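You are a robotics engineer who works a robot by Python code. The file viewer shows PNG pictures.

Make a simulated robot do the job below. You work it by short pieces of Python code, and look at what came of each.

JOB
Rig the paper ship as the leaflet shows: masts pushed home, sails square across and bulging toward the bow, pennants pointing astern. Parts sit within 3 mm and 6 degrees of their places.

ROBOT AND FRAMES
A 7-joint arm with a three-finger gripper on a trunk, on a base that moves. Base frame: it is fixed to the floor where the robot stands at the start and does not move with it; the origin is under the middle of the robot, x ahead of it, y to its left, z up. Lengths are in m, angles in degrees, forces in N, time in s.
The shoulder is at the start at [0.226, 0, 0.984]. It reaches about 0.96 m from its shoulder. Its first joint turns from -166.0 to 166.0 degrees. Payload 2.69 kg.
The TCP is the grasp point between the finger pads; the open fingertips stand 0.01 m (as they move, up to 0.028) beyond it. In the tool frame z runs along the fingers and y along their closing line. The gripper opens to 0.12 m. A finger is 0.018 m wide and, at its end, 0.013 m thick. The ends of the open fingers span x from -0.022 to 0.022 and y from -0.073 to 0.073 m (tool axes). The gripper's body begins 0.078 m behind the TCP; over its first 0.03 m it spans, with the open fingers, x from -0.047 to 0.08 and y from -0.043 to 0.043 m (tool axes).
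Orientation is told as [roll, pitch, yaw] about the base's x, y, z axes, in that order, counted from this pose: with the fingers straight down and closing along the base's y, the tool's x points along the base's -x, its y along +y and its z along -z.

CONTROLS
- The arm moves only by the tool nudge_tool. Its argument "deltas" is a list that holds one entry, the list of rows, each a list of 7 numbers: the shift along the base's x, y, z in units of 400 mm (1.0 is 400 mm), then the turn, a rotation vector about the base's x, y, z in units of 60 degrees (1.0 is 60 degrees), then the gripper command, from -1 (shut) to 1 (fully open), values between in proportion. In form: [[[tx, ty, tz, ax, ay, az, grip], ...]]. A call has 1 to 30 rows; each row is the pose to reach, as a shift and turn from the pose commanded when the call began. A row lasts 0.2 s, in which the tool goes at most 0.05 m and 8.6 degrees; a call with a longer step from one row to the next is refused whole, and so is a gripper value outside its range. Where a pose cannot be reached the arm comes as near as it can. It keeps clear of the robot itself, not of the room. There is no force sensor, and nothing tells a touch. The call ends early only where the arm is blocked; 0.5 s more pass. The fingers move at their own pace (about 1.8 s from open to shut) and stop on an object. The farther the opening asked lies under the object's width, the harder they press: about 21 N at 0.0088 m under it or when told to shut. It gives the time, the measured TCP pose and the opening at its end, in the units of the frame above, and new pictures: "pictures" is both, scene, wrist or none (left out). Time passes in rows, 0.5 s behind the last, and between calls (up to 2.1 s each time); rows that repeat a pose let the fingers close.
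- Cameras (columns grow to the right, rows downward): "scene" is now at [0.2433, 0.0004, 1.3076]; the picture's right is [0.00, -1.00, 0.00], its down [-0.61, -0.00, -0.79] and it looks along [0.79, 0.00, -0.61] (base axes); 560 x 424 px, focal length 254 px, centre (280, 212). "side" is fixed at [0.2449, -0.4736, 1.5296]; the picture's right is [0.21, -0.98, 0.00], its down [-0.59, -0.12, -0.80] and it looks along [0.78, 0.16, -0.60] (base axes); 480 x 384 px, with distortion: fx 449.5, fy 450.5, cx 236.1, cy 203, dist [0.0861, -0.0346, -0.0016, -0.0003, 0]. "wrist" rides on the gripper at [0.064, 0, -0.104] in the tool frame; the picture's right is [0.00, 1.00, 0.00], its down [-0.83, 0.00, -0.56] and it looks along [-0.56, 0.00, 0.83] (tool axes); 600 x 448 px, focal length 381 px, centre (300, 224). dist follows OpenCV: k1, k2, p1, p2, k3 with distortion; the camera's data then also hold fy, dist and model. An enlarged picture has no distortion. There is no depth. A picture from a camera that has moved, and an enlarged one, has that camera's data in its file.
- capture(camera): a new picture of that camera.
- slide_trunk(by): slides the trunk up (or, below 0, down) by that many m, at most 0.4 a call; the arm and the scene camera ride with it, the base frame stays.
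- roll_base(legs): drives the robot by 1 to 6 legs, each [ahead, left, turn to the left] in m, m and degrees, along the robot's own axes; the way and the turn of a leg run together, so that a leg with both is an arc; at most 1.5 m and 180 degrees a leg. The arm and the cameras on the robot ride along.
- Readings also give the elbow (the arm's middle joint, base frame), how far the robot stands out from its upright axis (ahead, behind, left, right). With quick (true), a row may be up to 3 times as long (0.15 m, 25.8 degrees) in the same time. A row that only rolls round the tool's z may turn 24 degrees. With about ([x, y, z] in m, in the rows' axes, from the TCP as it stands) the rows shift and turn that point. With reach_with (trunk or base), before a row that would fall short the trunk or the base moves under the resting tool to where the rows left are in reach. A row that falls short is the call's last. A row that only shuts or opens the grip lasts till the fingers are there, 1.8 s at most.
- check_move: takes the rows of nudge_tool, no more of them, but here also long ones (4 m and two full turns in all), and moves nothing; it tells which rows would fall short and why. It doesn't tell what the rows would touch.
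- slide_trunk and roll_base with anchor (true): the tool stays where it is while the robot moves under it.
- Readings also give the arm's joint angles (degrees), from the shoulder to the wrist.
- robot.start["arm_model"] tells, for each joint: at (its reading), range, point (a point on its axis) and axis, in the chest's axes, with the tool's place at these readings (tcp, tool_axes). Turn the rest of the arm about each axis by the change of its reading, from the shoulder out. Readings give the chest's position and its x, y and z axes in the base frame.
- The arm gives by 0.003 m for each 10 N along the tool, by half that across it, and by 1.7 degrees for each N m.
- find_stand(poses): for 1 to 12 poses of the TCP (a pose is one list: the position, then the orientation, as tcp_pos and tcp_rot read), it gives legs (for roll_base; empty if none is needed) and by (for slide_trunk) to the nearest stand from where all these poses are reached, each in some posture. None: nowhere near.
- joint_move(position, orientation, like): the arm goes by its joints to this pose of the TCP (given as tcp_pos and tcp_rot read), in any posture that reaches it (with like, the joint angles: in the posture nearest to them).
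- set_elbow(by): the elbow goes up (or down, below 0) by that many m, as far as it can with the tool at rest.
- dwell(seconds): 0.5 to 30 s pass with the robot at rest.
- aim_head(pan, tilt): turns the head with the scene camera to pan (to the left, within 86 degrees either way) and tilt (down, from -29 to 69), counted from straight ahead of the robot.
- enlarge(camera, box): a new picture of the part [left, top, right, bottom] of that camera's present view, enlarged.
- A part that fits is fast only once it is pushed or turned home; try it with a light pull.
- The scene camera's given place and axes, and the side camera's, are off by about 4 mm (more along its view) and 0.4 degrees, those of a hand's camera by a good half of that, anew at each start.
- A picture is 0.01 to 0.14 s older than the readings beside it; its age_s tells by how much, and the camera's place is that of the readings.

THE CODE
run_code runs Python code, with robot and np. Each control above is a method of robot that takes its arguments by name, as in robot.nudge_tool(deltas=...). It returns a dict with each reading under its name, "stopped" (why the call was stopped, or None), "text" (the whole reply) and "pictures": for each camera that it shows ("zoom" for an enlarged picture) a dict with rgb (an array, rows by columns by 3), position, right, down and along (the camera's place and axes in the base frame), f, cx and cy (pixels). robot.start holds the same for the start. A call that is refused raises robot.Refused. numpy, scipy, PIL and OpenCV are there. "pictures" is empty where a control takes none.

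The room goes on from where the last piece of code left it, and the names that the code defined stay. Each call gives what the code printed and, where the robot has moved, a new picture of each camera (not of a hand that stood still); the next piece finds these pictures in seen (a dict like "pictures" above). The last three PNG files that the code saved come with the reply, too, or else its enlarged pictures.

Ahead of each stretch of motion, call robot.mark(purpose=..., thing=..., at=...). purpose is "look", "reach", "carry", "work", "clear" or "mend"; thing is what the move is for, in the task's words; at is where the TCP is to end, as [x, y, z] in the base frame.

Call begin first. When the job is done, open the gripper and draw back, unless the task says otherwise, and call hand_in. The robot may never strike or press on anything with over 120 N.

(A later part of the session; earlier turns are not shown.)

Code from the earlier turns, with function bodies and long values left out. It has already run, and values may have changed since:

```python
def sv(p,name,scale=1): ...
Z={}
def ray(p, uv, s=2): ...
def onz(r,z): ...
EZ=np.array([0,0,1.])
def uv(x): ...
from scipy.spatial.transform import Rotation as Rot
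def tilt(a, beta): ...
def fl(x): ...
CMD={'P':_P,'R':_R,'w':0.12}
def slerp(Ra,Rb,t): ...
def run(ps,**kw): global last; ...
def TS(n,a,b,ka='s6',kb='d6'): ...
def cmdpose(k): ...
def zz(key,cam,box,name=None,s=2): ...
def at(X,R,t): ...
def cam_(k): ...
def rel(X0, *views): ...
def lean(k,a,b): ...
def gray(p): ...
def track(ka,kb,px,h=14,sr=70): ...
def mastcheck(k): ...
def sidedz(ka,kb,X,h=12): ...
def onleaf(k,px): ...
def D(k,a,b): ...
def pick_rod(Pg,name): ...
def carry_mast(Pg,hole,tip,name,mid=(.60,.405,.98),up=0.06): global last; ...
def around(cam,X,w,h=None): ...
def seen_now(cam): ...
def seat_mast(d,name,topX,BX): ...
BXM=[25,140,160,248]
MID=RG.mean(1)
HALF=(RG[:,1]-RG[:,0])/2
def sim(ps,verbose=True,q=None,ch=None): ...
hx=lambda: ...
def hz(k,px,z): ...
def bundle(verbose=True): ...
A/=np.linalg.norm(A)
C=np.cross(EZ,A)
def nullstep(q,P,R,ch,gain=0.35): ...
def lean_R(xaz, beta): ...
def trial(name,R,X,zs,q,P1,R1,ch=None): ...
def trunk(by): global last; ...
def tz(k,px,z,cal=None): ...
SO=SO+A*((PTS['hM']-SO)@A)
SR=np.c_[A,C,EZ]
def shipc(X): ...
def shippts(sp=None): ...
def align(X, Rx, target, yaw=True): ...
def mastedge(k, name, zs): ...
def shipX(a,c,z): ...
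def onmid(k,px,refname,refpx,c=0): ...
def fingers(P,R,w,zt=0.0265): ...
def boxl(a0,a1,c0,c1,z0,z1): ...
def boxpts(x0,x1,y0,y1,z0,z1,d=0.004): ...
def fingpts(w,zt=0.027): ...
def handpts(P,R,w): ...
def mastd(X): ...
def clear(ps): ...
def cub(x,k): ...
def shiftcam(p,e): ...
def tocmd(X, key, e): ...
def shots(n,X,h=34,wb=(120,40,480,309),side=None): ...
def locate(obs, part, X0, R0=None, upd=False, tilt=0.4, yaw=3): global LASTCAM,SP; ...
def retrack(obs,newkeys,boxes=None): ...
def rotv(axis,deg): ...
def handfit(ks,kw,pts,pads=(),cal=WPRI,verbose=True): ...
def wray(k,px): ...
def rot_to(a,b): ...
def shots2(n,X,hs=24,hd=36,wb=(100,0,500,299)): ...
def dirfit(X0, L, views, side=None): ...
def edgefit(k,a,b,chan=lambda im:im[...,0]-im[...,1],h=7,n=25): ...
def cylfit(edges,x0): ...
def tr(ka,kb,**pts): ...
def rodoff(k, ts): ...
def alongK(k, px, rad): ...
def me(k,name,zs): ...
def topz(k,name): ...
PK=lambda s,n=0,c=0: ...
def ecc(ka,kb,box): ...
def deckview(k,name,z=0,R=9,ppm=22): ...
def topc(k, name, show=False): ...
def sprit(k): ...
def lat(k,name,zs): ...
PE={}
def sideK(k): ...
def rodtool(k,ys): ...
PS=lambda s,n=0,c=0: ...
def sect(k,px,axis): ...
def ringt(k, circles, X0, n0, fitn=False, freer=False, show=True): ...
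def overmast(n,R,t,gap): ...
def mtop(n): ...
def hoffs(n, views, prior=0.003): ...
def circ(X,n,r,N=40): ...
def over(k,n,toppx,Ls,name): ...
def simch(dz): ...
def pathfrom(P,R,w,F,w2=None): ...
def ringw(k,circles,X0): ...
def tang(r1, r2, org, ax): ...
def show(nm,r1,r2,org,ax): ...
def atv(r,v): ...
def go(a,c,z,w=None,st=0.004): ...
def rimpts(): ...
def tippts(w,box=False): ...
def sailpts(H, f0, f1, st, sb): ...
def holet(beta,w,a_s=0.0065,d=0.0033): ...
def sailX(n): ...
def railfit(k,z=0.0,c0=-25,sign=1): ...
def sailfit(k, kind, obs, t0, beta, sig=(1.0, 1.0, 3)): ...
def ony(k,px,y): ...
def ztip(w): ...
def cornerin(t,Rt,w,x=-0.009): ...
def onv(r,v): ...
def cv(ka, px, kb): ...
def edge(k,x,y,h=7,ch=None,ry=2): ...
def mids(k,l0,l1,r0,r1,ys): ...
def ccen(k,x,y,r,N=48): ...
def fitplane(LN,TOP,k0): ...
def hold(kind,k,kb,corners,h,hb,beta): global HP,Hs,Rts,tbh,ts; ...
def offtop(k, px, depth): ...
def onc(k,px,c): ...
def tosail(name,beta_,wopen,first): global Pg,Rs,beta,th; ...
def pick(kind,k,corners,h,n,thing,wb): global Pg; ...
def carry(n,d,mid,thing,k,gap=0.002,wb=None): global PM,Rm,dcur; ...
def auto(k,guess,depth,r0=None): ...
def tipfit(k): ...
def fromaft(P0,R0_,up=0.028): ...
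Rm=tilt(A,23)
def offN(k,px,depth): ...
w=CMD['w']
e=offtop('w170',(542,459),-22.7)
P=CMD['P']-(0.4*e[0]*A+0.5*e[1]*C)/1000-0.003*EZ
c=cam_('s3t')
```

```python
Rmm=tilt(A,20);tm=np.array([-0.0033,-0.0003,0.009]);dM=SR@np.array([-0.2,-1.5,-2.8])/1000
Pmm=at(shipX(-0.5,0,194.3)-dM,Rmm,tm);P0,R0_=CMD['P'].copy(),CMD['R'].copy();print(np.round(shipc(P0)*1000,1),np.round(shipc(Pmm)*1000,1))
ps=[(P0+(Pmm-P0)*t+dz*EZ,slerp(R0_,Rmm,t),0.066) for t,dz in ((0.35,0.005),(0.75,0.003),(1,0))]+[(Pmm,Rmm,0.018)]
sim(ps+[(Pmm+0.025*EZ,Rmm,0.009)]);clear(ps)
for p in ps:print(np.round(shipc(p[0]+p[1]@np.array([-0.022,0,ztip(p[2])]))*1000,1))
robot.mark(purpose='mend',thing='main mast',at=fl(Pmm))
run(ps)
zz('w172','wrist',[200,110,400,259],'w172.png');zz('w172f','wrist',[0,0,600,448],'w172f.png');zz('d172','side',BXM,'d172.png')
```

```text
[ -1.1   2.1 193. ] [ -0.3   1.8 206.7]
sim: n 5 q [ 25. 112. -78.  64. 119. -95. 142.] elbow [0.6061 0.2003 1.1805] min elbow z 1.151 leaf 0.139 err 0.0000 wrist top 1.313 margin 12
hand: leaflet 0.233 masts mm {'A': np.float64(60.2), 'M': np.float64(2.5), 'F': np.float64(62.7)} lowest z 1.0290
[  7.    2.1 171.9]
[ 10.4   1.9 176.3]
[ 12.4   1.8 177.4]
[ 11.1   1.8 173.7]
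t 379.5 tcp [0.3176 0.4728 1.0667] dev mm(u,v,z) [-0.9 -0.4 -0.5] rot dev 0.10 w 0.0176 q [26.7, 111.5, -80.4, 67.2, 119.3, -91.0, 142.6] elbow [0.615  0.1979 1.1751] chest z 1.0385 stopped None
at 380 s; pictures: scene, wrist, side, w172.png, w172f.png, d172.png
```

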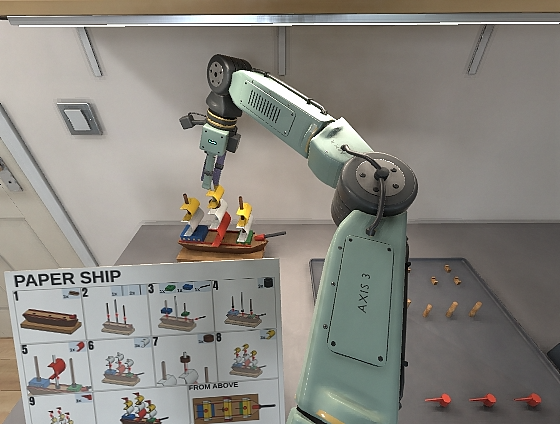

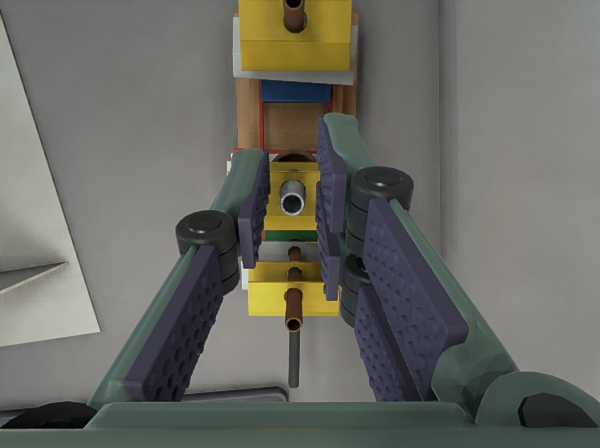

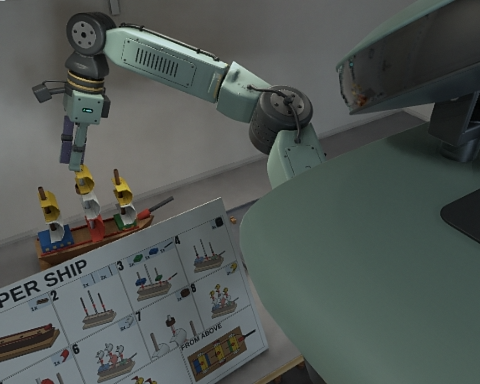

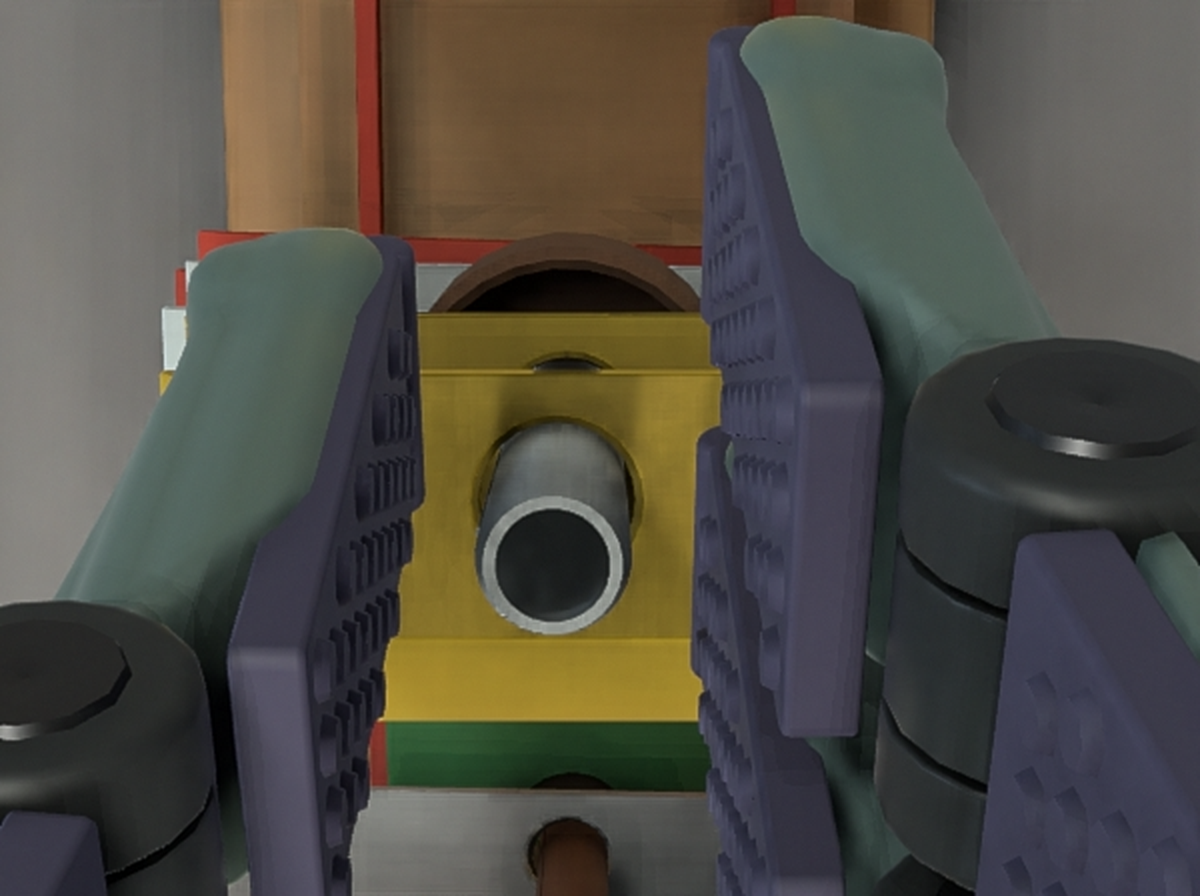

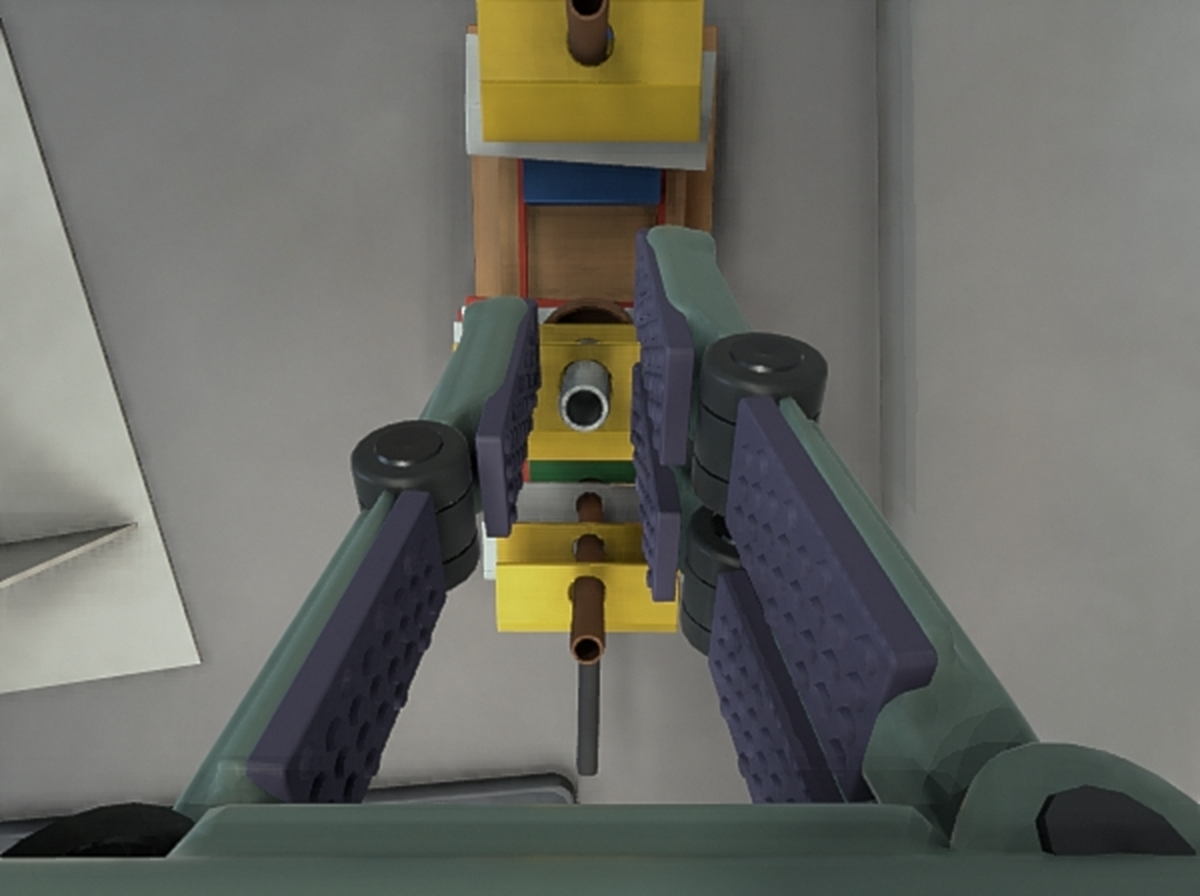

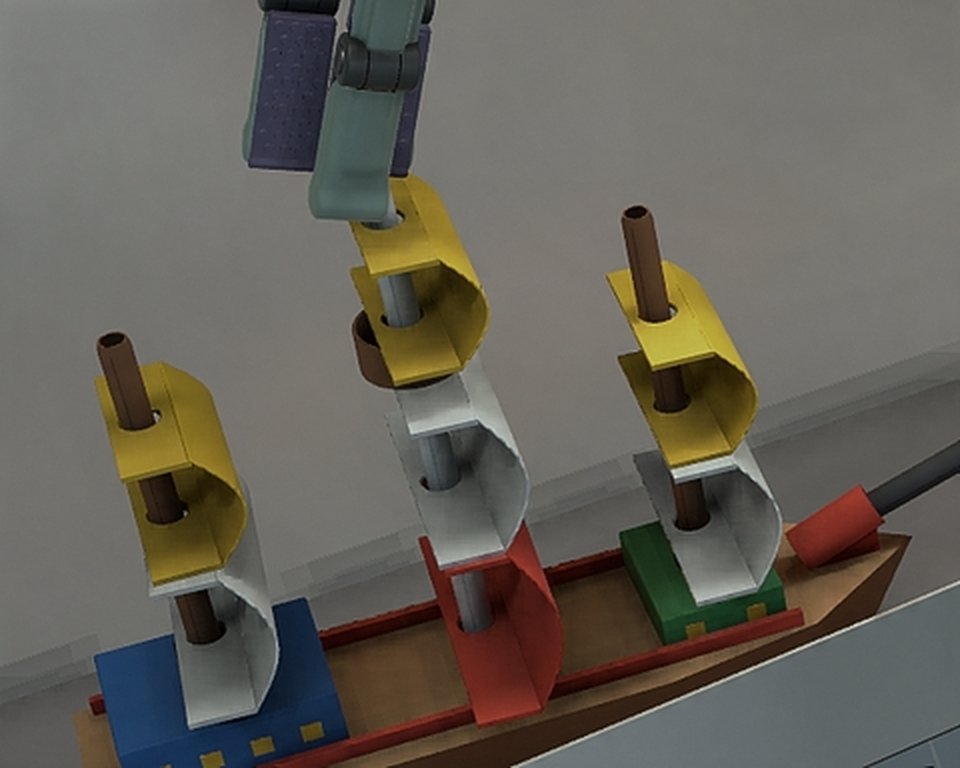

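```python
k='w172';c0,ax=ccen(k,552,565,56);print(c0,ax)
n0=Rmm.T@(-EZ);rr=np.mean(ax)/2
t,n=ringt(k,[(0.00333,0,[(c0[0]-max(ax)/2,c0[1]),(c0[0]+max(ax)/2,c0[1]),(c0[0],c0[1]-min(ax)/2),(c0[0],c0[1]+min(ax)/2)])],tm,n0)
# rails
mL=[];
for y in (10,60,110,160,210):
    xl=(edge(k,357+y*0.02,y)+edge(k,379+y*0.015,y))/2
    print(y,round(xl,1),end='; ')
zz('w172a','wrist',[250,0,350,74],'w172a.png');zz('w172b','wrist',[250,270,350,344],'w172b.png');zz('w172c','wrist',[240,70,350,152],'w172c.png')
```

```text
[552.6893 565.444 ] (113.25901794433594, 114.72798156738281)
ring tool mm [-3.94 -0.45  9.17] axis [-0.342  0.     0.94 ] max res mm 0.01
10 365.9; 60 367.7; 110 368.0; 160 369.3; 210 370.1;
at 380 s; pictures: w172a.png, w172b.png, w172c.png
```

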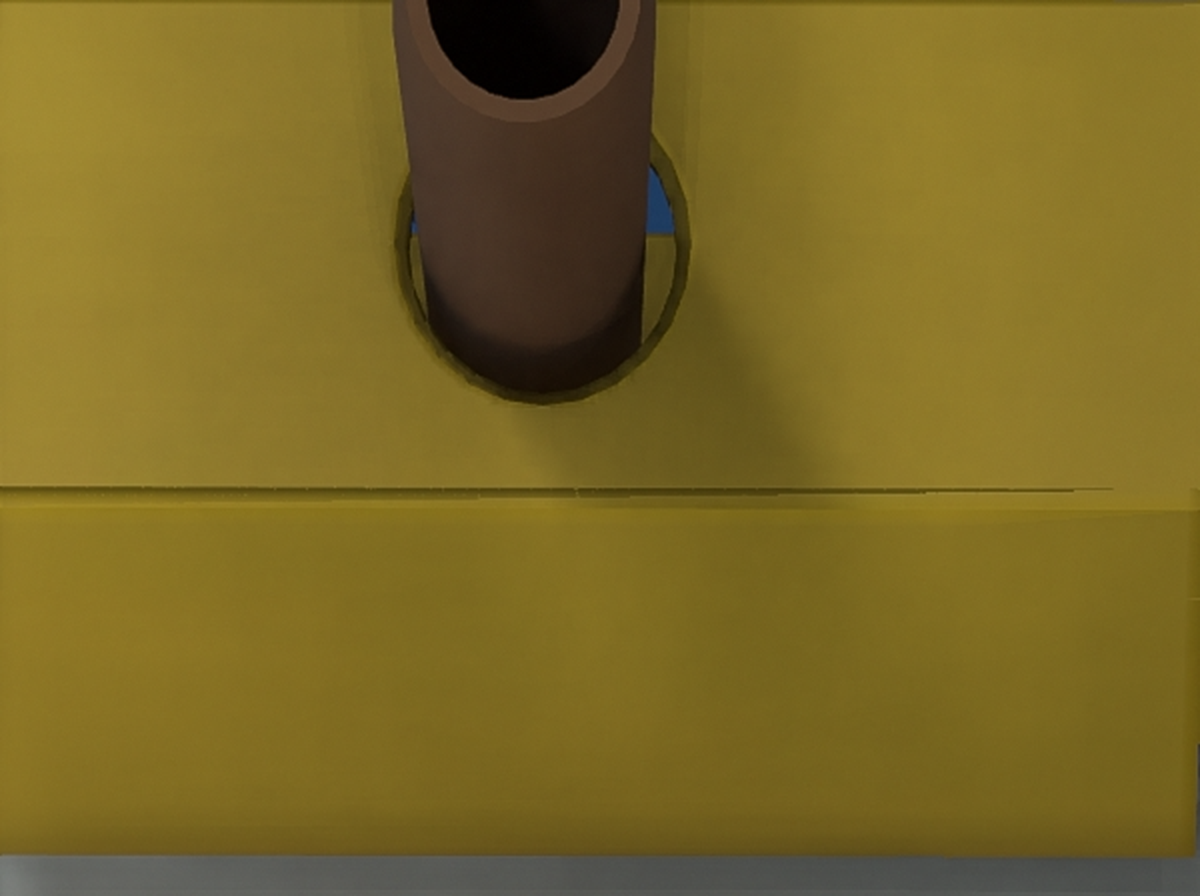

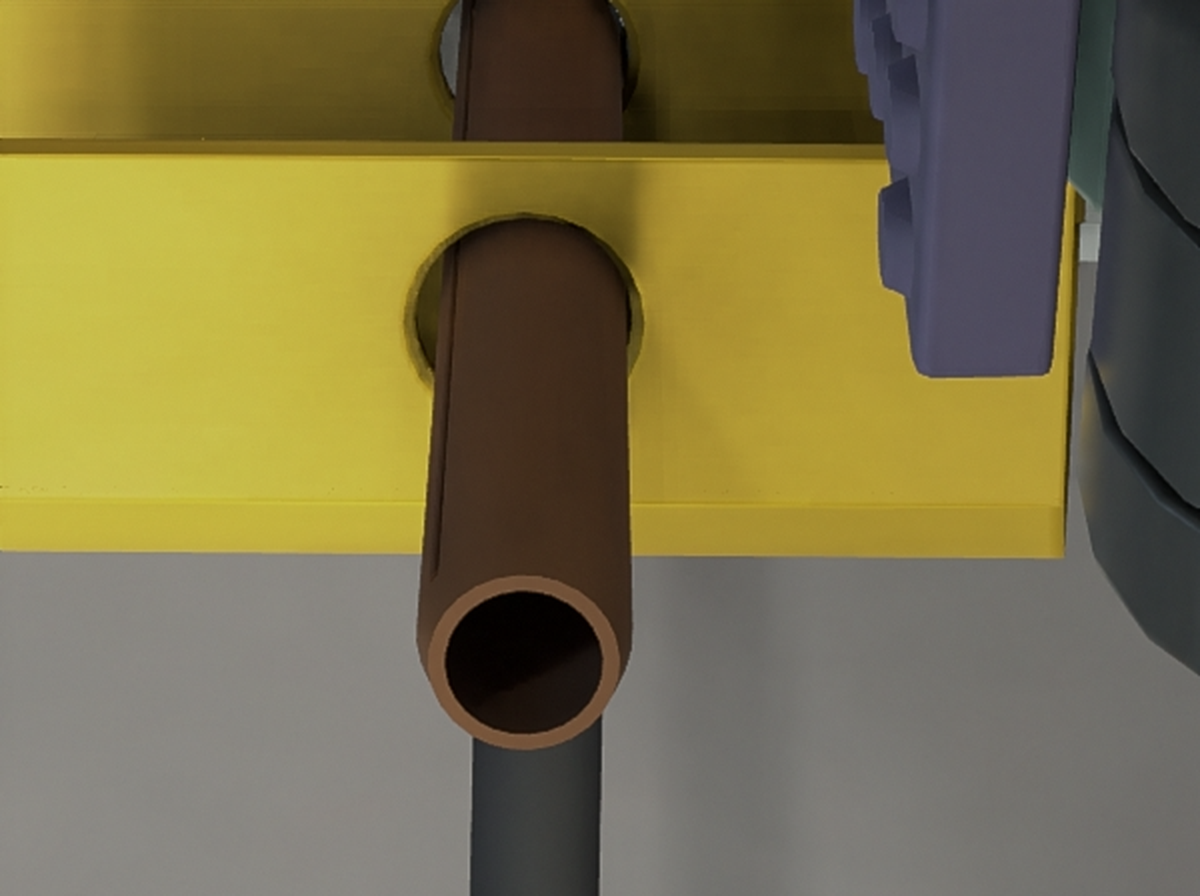

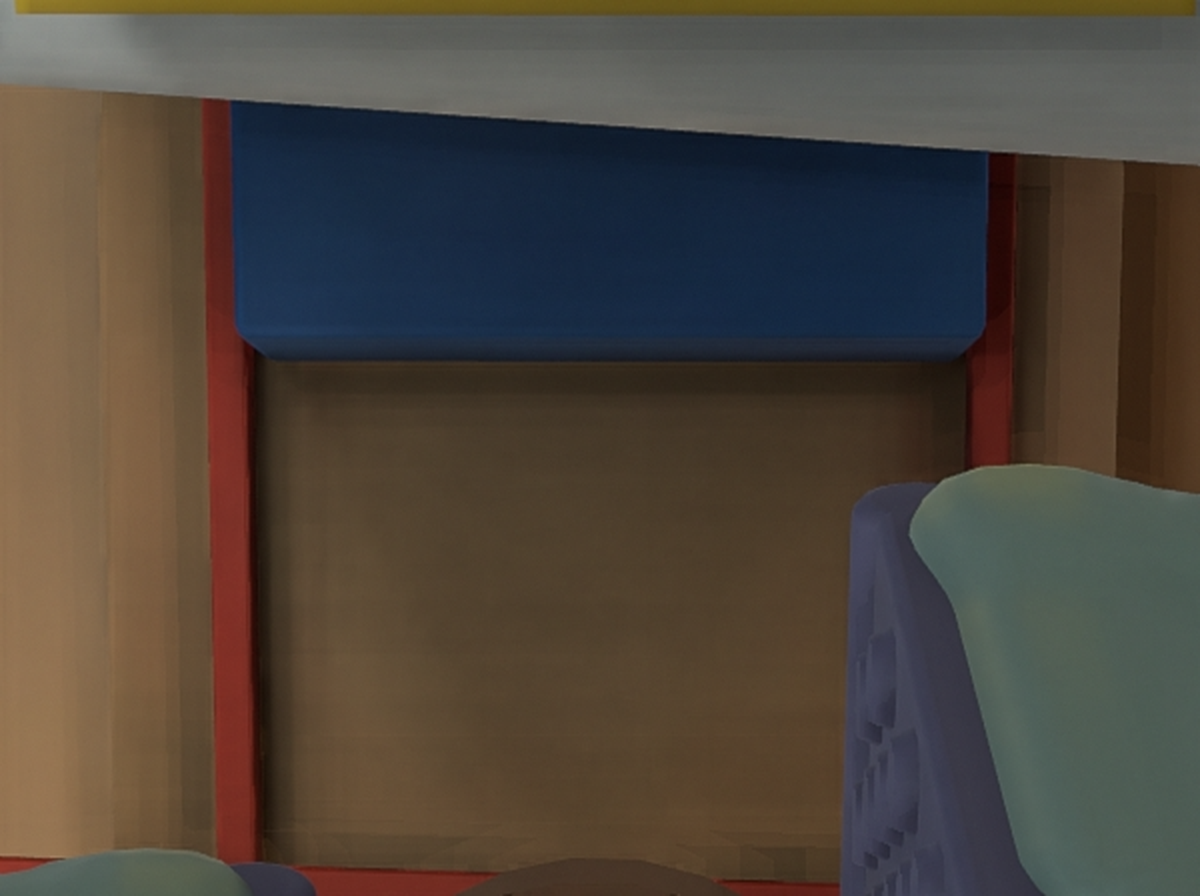

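```python
def cplane(obs,M):
    rows=[];y=[]
    for k,px,z in obs:
        X=shipc(onz(wray(k,px),SO[2]+z/1000+0.0028))*1000;rows.append([1,X[0],z-194.3]);y.append(X[1])
    s=np.linalg.lstsq(np.array(rows),np.array(y),rcond=None)[0]
    X=shipc(onz(wray(M[0],M[1]),SO[2]+0.1943+0.0028))*1000
    print('plane c at top %.2f yaw %.2f roll %.2f deg'%(s[0],np.degrees(s[1]),np.degrees(s[2])),'res',np.round(np.array(rows)@s-y,2),'main off %.2f'%(X[1]-s[0]),np.round(X,2));return s
m=mids('w172c',(203,200),(209,440),(1015,200),(1011,440),(200,300,440));print(m)
ma=mids('w172a',(397,60),(424,260),(654,60),(644,260),(60,120));print(ma)
c1,_=ccen('w172b',524,662,75);print(c1)
s=cplane([('w172c',m[0,:2],5.5),('w172c',m[2,:2],5.5),('w172a',(524,10),148),('w172b',c1,148)],('w172',c0))
print('closing plane c',shipc(CMD['P']+Rmm@np.array([-0.004,-0.0003,0.009]))*1000)
```

```text
[[609.4149 200.     809.8764]
 [609.2728 300.     806.7233]
 [609.0673 440.     801.7256]]
[[525.1612  60.     258.024 ]
 [527.9225 120.     247.9831]]
[523.9479 662.7837]
plane c at top 1.33 yaw -0.21 roll 0.15 deg res [-0.  0.  0. -0.] main off 0.03 [  0.15   1.36 197.1 ]
closing plane c [  0.3578   1.5    196.8606]
at 380 s; pictures: none, as the robot has not moved
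```

```python
Pm0=CMD['P'].copy();Rm2=Rot.from_rotvec(A*np.radians(-0.12)).as_matrix()@Rmm
robot.mark(purpose='mend',thing='main mast',at=fl(Pm0+0.025*EZ))
run([(Pm0,Rmm,0.0)])
zz('d173a','side',BXM,'d173a.png')
run([(Pm0+z/1000*EZ-0.0001*C,Rm2,0.0) for z in (4,11,18,23,25)])
zz('w173','wrist',[200,110,400,259],'w173.png');zz('d173','side',BXM,'d173.png')
```

```text
t 380.3 tcp [0.3174 0.4728 1.0667] dev mm(u,v,z) [-1.1 -0.4 -0.5] rot dev 0.10 w 0.0094 q [26.7, 111.5, -80.4, 67.2, 119.3, -90.9, 142.6] elbow [0.615  0.1979 1.1751] chest z 1.0386 stopped None
t 381.7 tcp [0.3181 0.4721 1.0931] dev mm(u,v,z) [-0.3 -1.   0.9] rot dev 0.23 w 0.0094 q [25.3, 113.1, -79.1, 63.8, 119.8, -93.8, 142.0] elbow [0.6082 0.1981 1.185 ] chest z 1.0385 stopped None
at 382 s; pictures: scene, wrist, side, d173a.png, w173.png, d173.png
```

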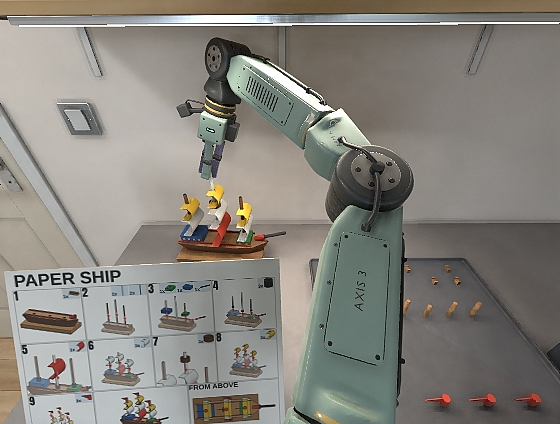

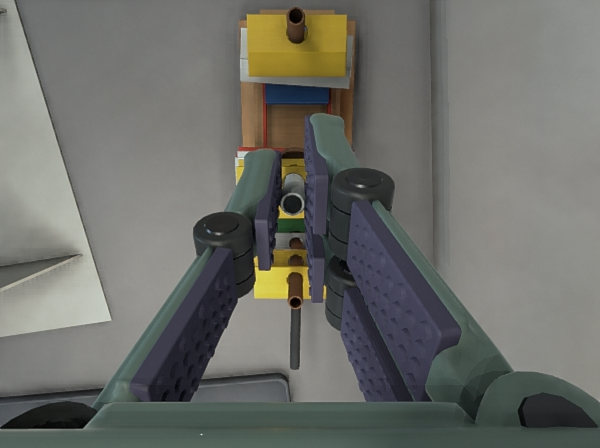

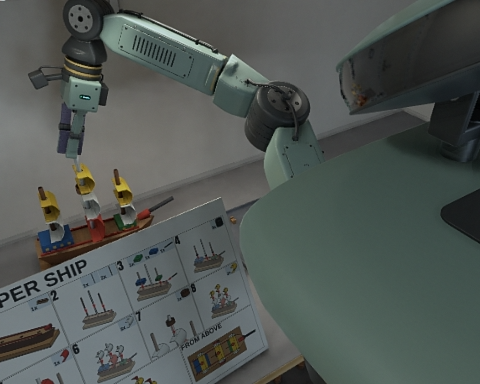

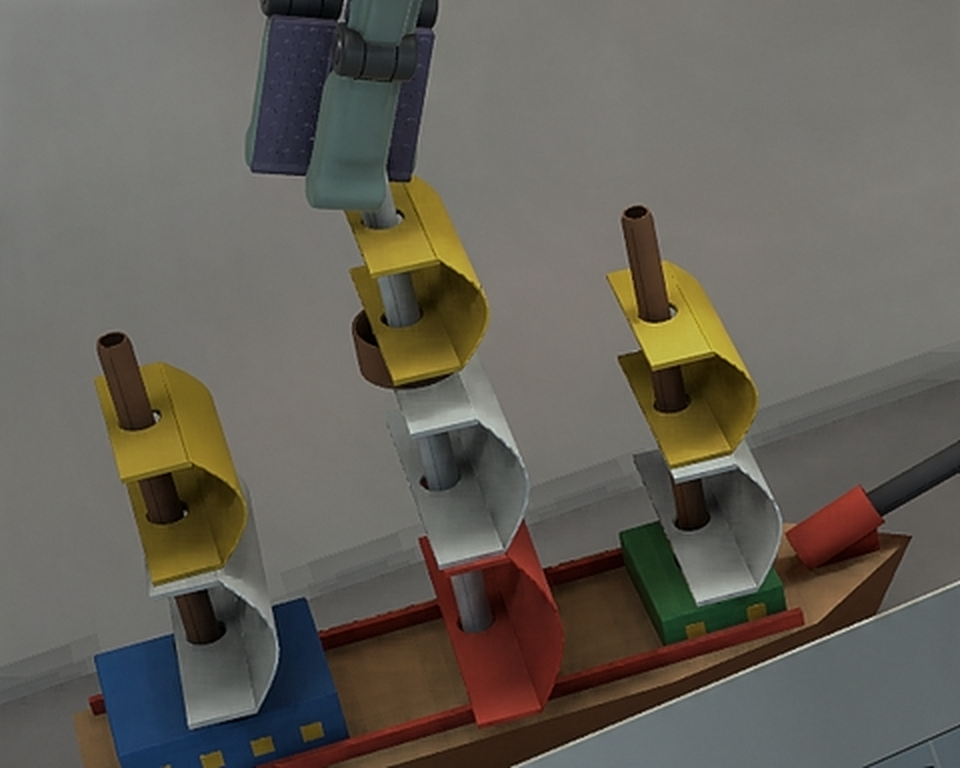

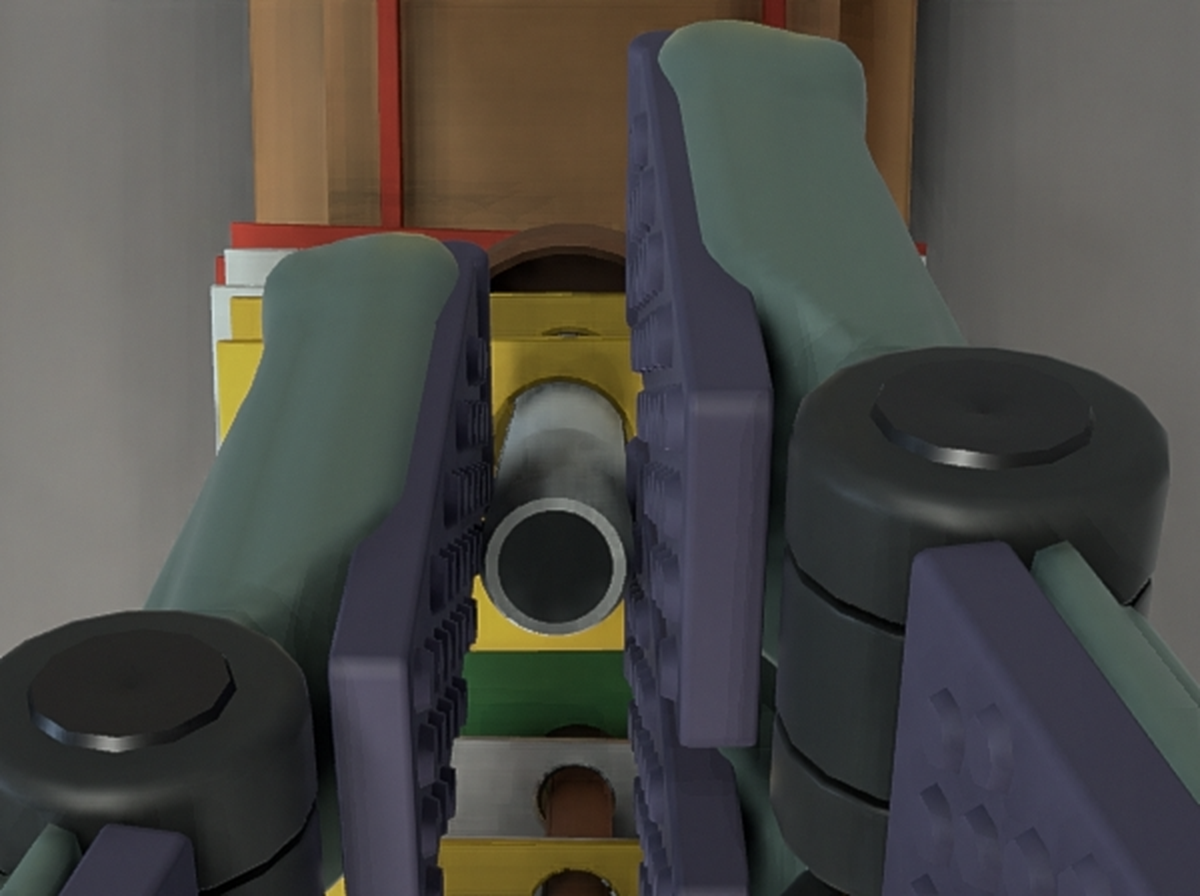

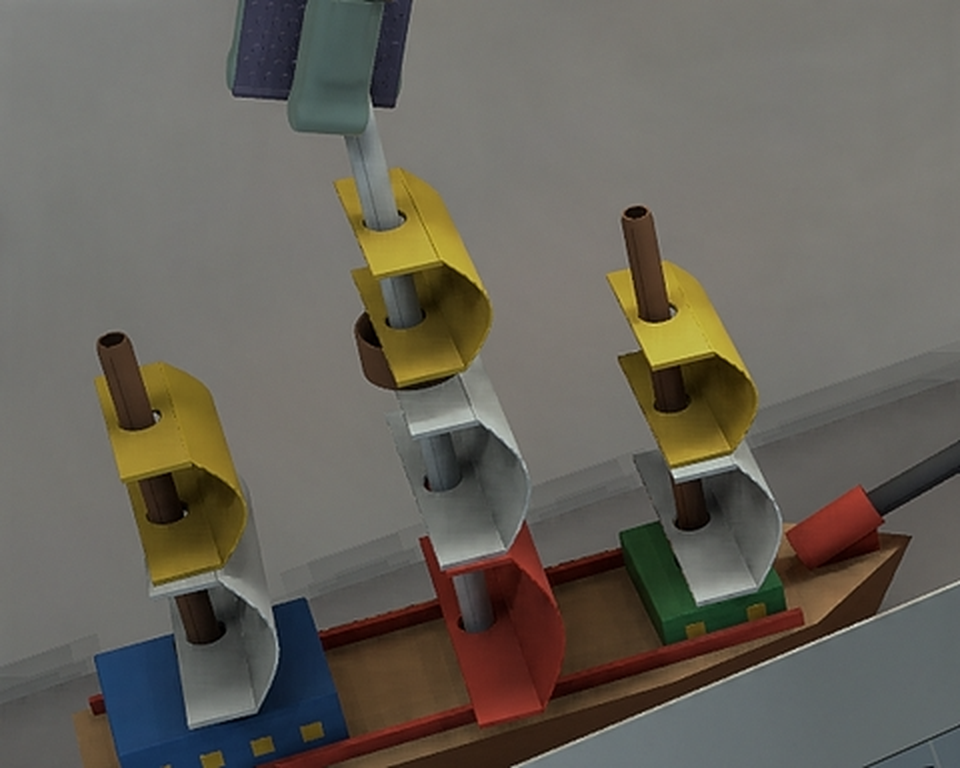

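```python
robot.mark(purpose='mend',thing='main mast',at=fl(Pm0))
Pm1=Pm0-0.0002*A+0.0002*C
run([(Pm1+z/1000*EZ,Rm2,0.0) for z in (23,20,15,10)])
zz('w174','wrist',[200,110,400,259],'w174.png');zz('d174','side',BXM,'d174.png')
```

```text
t 382.8 tcp [0.3171 0.4727 1.0768] dev mm(u,v,z) [-1.2 -0.7 -0.4] rot dev 0.23 w 0.0094 q [26.2, 112.7, -80.5, 65.8, 120.2, -91.8, 142.2] elbow [0.6109 0.1963 1.1809] chest z 1.037 stopped None
at 383 s; pictures: scene, wrist, side, w174.png, d174.png
```

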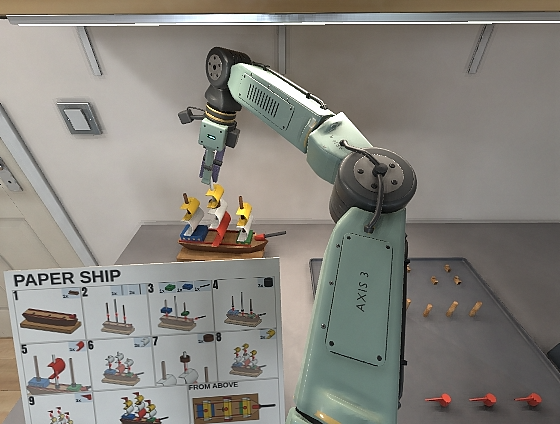

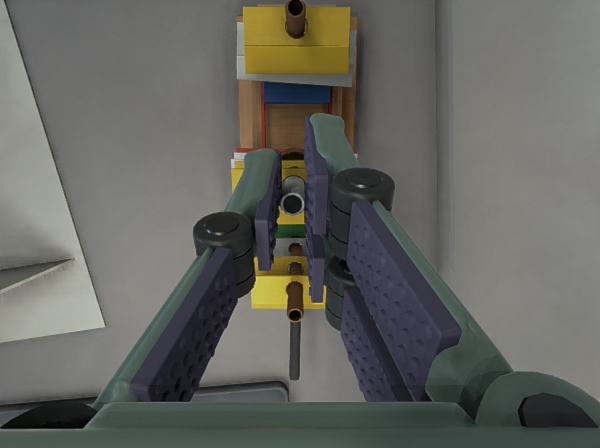

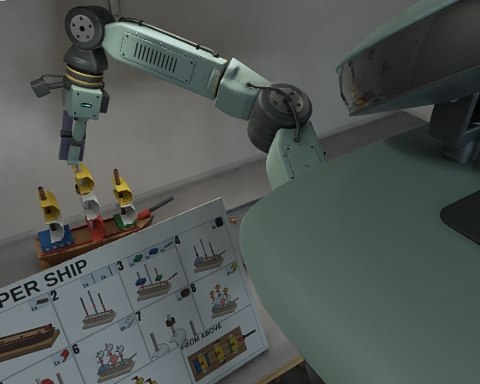

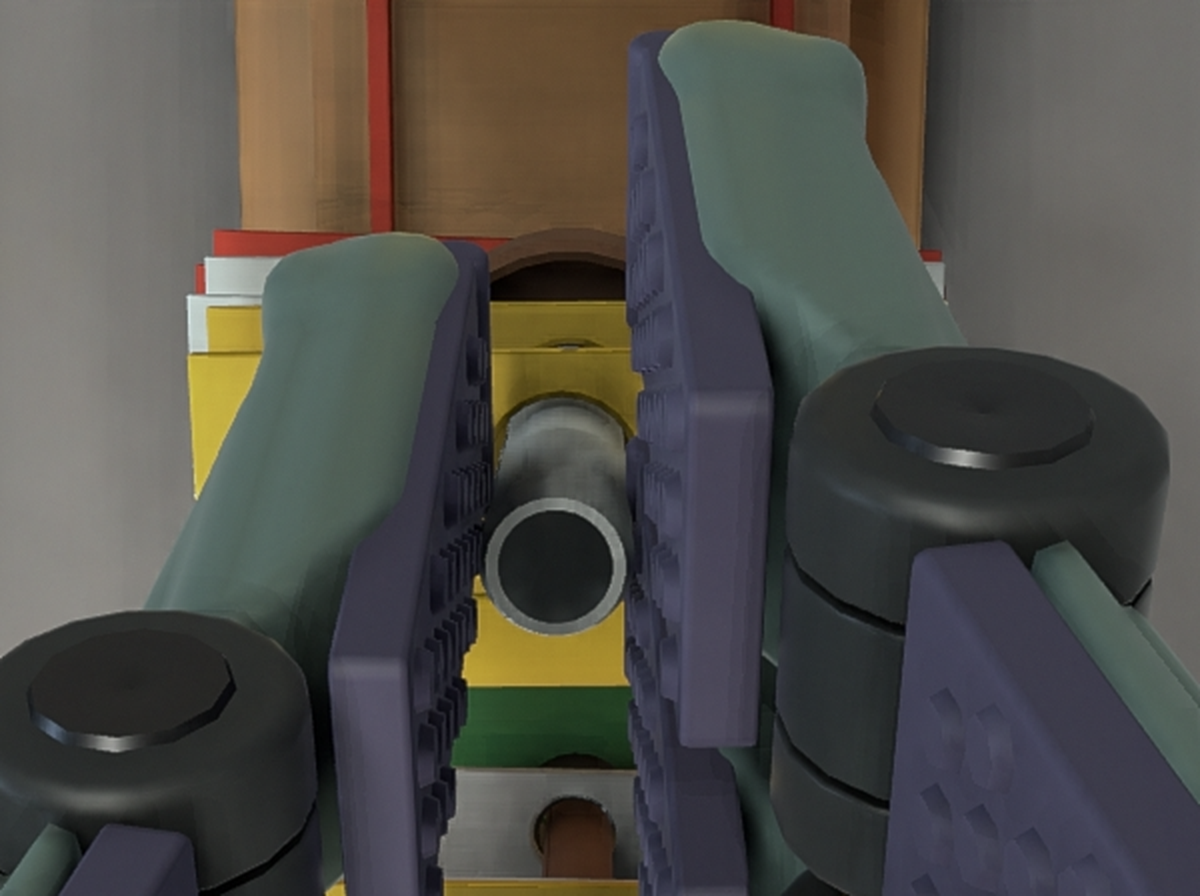

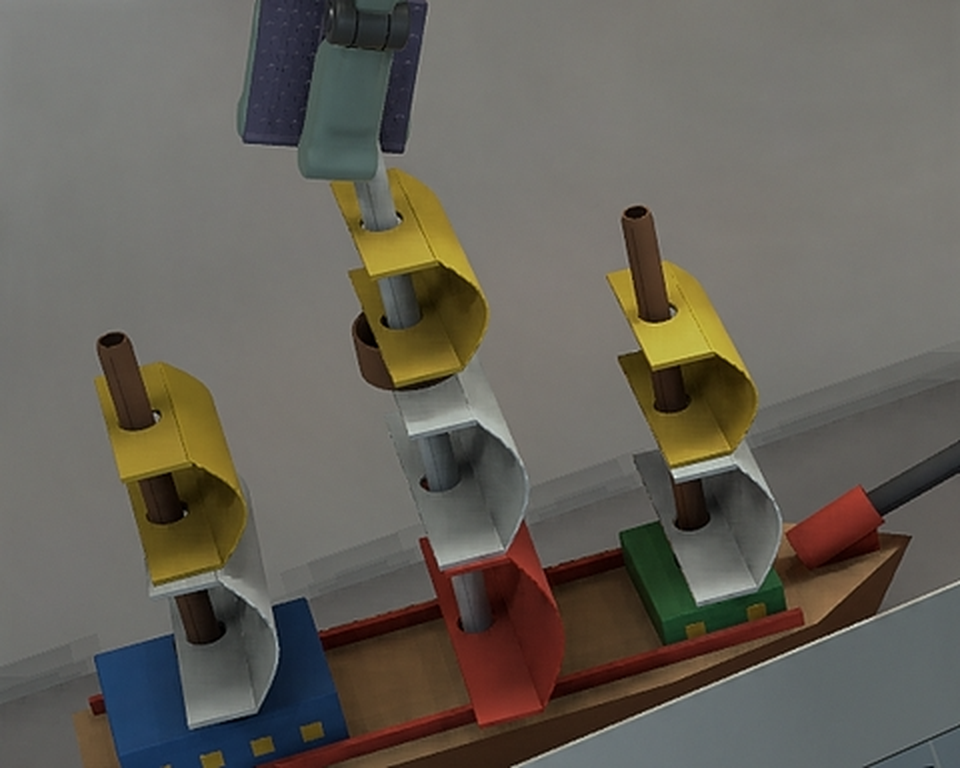

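```python
robot.mark(purpose='work',thing='main mast',at=fl(Pm0-0.008*EZ))
Pm1=Pm1+0.0001*A+0.0001*C
def pz(z): return Pm1+z/1000*EZ+min(z,0)*0.171/1000*A
run([(pz(z),Rm2,0.0) for z in (5,1,-2,-3.5)])
zz('w175','wrist',[200,110,400,259],'w175.png');zz('w175b','wrist',[250,270,350,344],'w175b.png');zz('w175a','wrist',[250,0,350,74]);zz('w175c','wrist',[240,70,350,152]);zz('d175','side',BXM,'d175.png')
```

```text
t 383.9 tcp [0.3172 0.4714 1.0672] dev mm(u,v,z) [-0.7 -2.2  3.5] rot dev 0.33 w 0.0094 q [26.9, 111.7, -80.5, 67.5, 119.5, -90.6, 142.7] elbow [0.6155 0.1952 1.1766] chest z 1.0374 stopped None
at 384 s; pictures: scene, wrist, side, w175.png, w175b.png, d175.png
```

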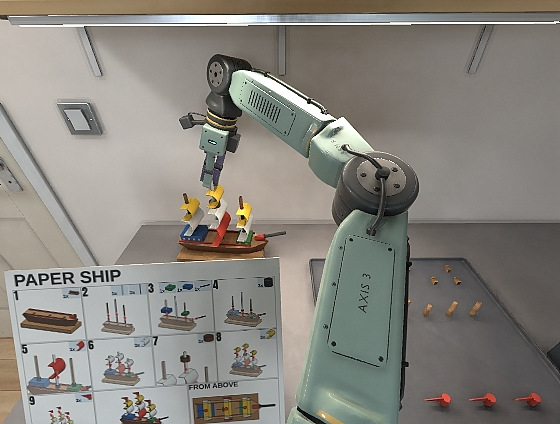

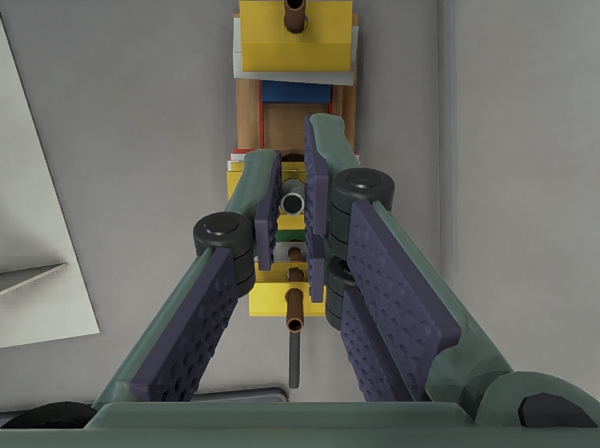

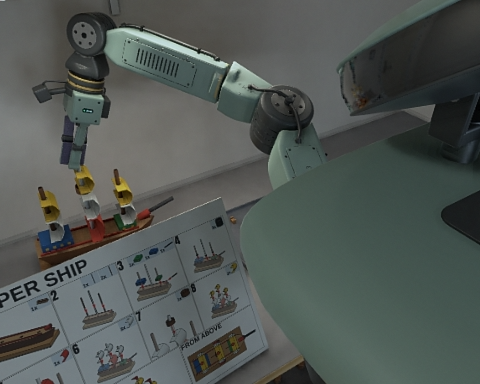

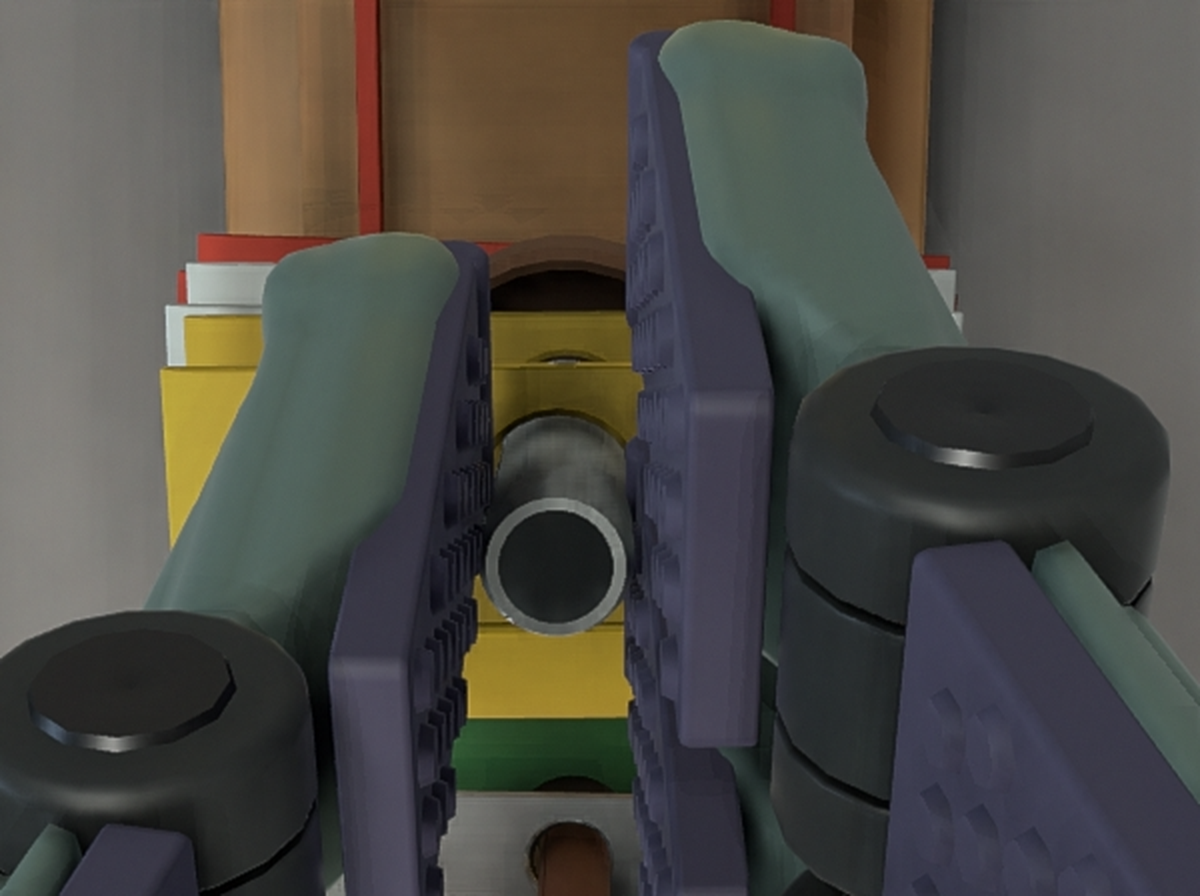

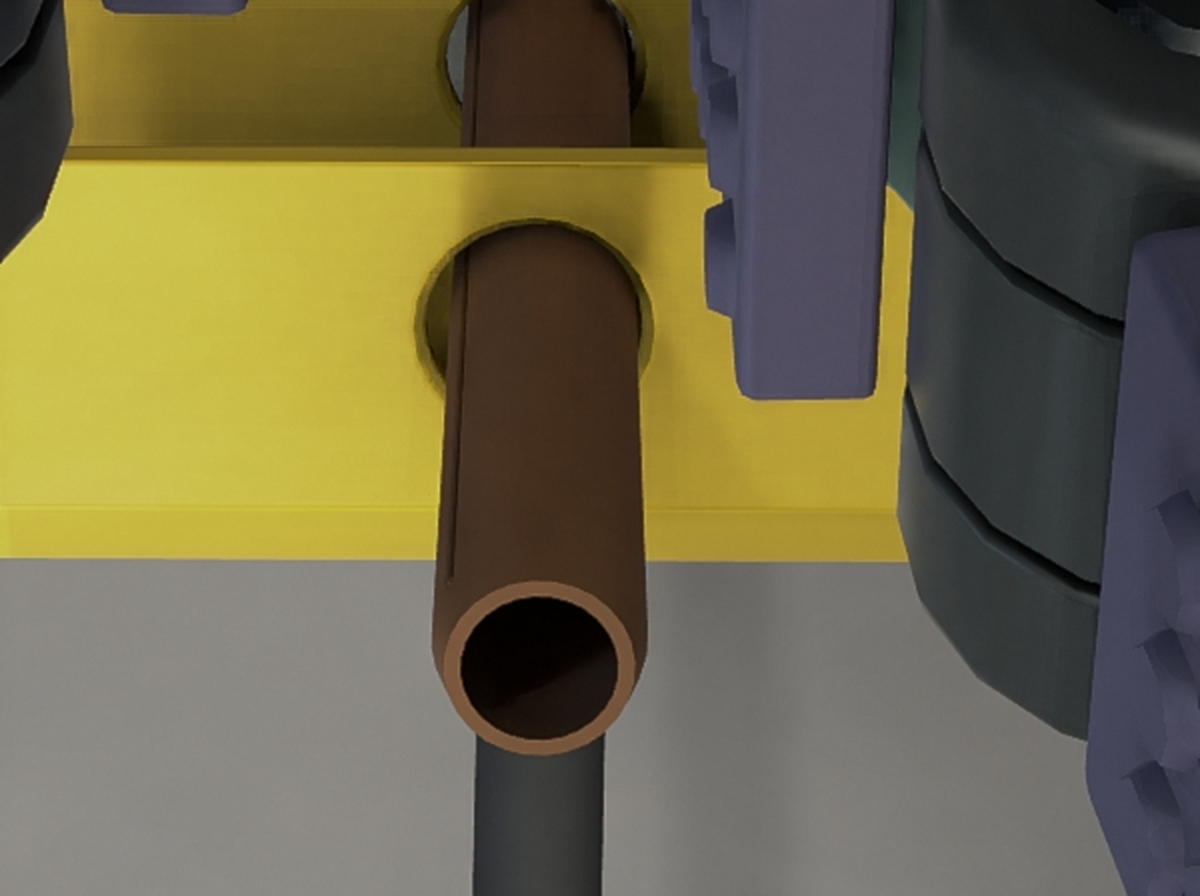

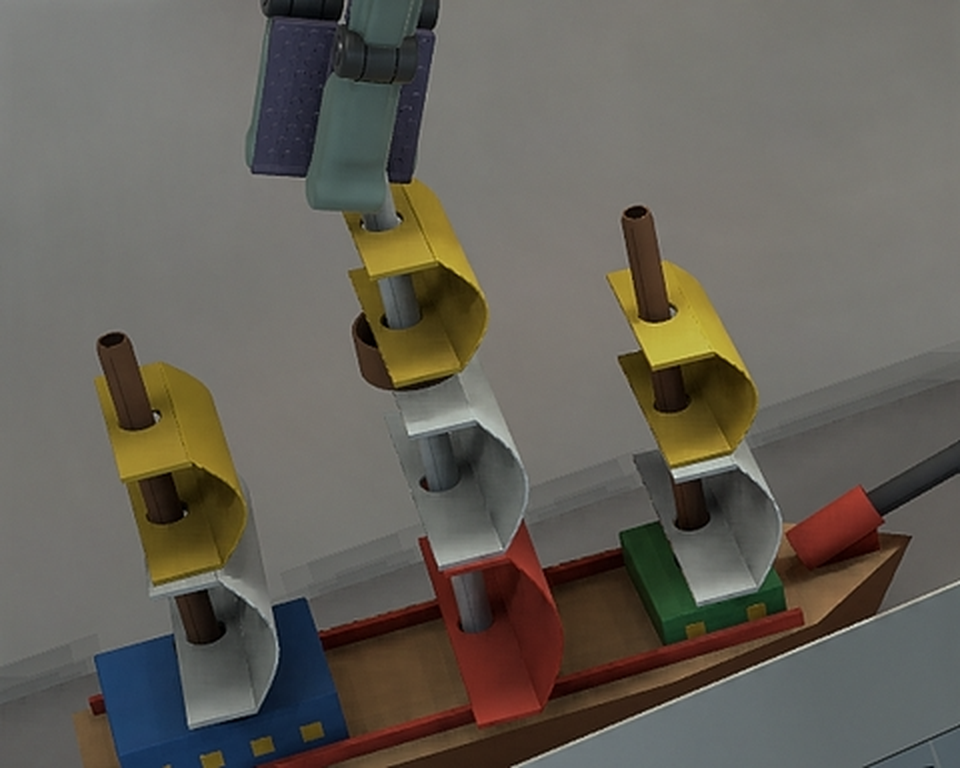

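```python
def checkM(n,gM,gF,rM=56):
    k='w%s'%n;c0,ax=ccen(k,*gM,rM);c1,_=ccen(k+'b',*gF,75)
    m=mids(k+'c',(205,200),(211,440),(1017,200),(1013,440),(200,300,400));ma=mids(k+'a',(397+gF[0]-524,60),(424+gF[0]-524,260),(654+gF[0]-524,60),(644+gF[0]-524,260),(40,60,120));print(np.round(m,1).tolist(),np.round(ma,1).tolist(),c0,c1)
    return cplane([(k+'c',m[0,:2],5.5),(k+'c',m[2,:2],5.5),(k+'a',(ma[1,0]-1.1,10),148),(k+'b',c1,148)],(k,c0))
sv(Z['w175a'],'a.png',2);sv(Z['w175c'],'b.png',2)
checkM(175,(555,567),(539,668))
```

```text
[[609.3, 200.0, 810.0], [609.1, 300.0, 806.3], [609.4, 400.0, 803.2]] [[539.0, 40.0, 262.1], [539.7, 60.0, 259.6], [540.7, 120.0, 249.5]] [555.8754 566.7856] [539.4406 668.361 ]
plane c at top 2.41 yaw -0.15 roll 0.48 deg res [ 0.01 -0.01 -0.    0.  ] main off -0.52 [ -1.13   1.89 197.1 ]
at 384 s; pictures: a.png, b.png
```

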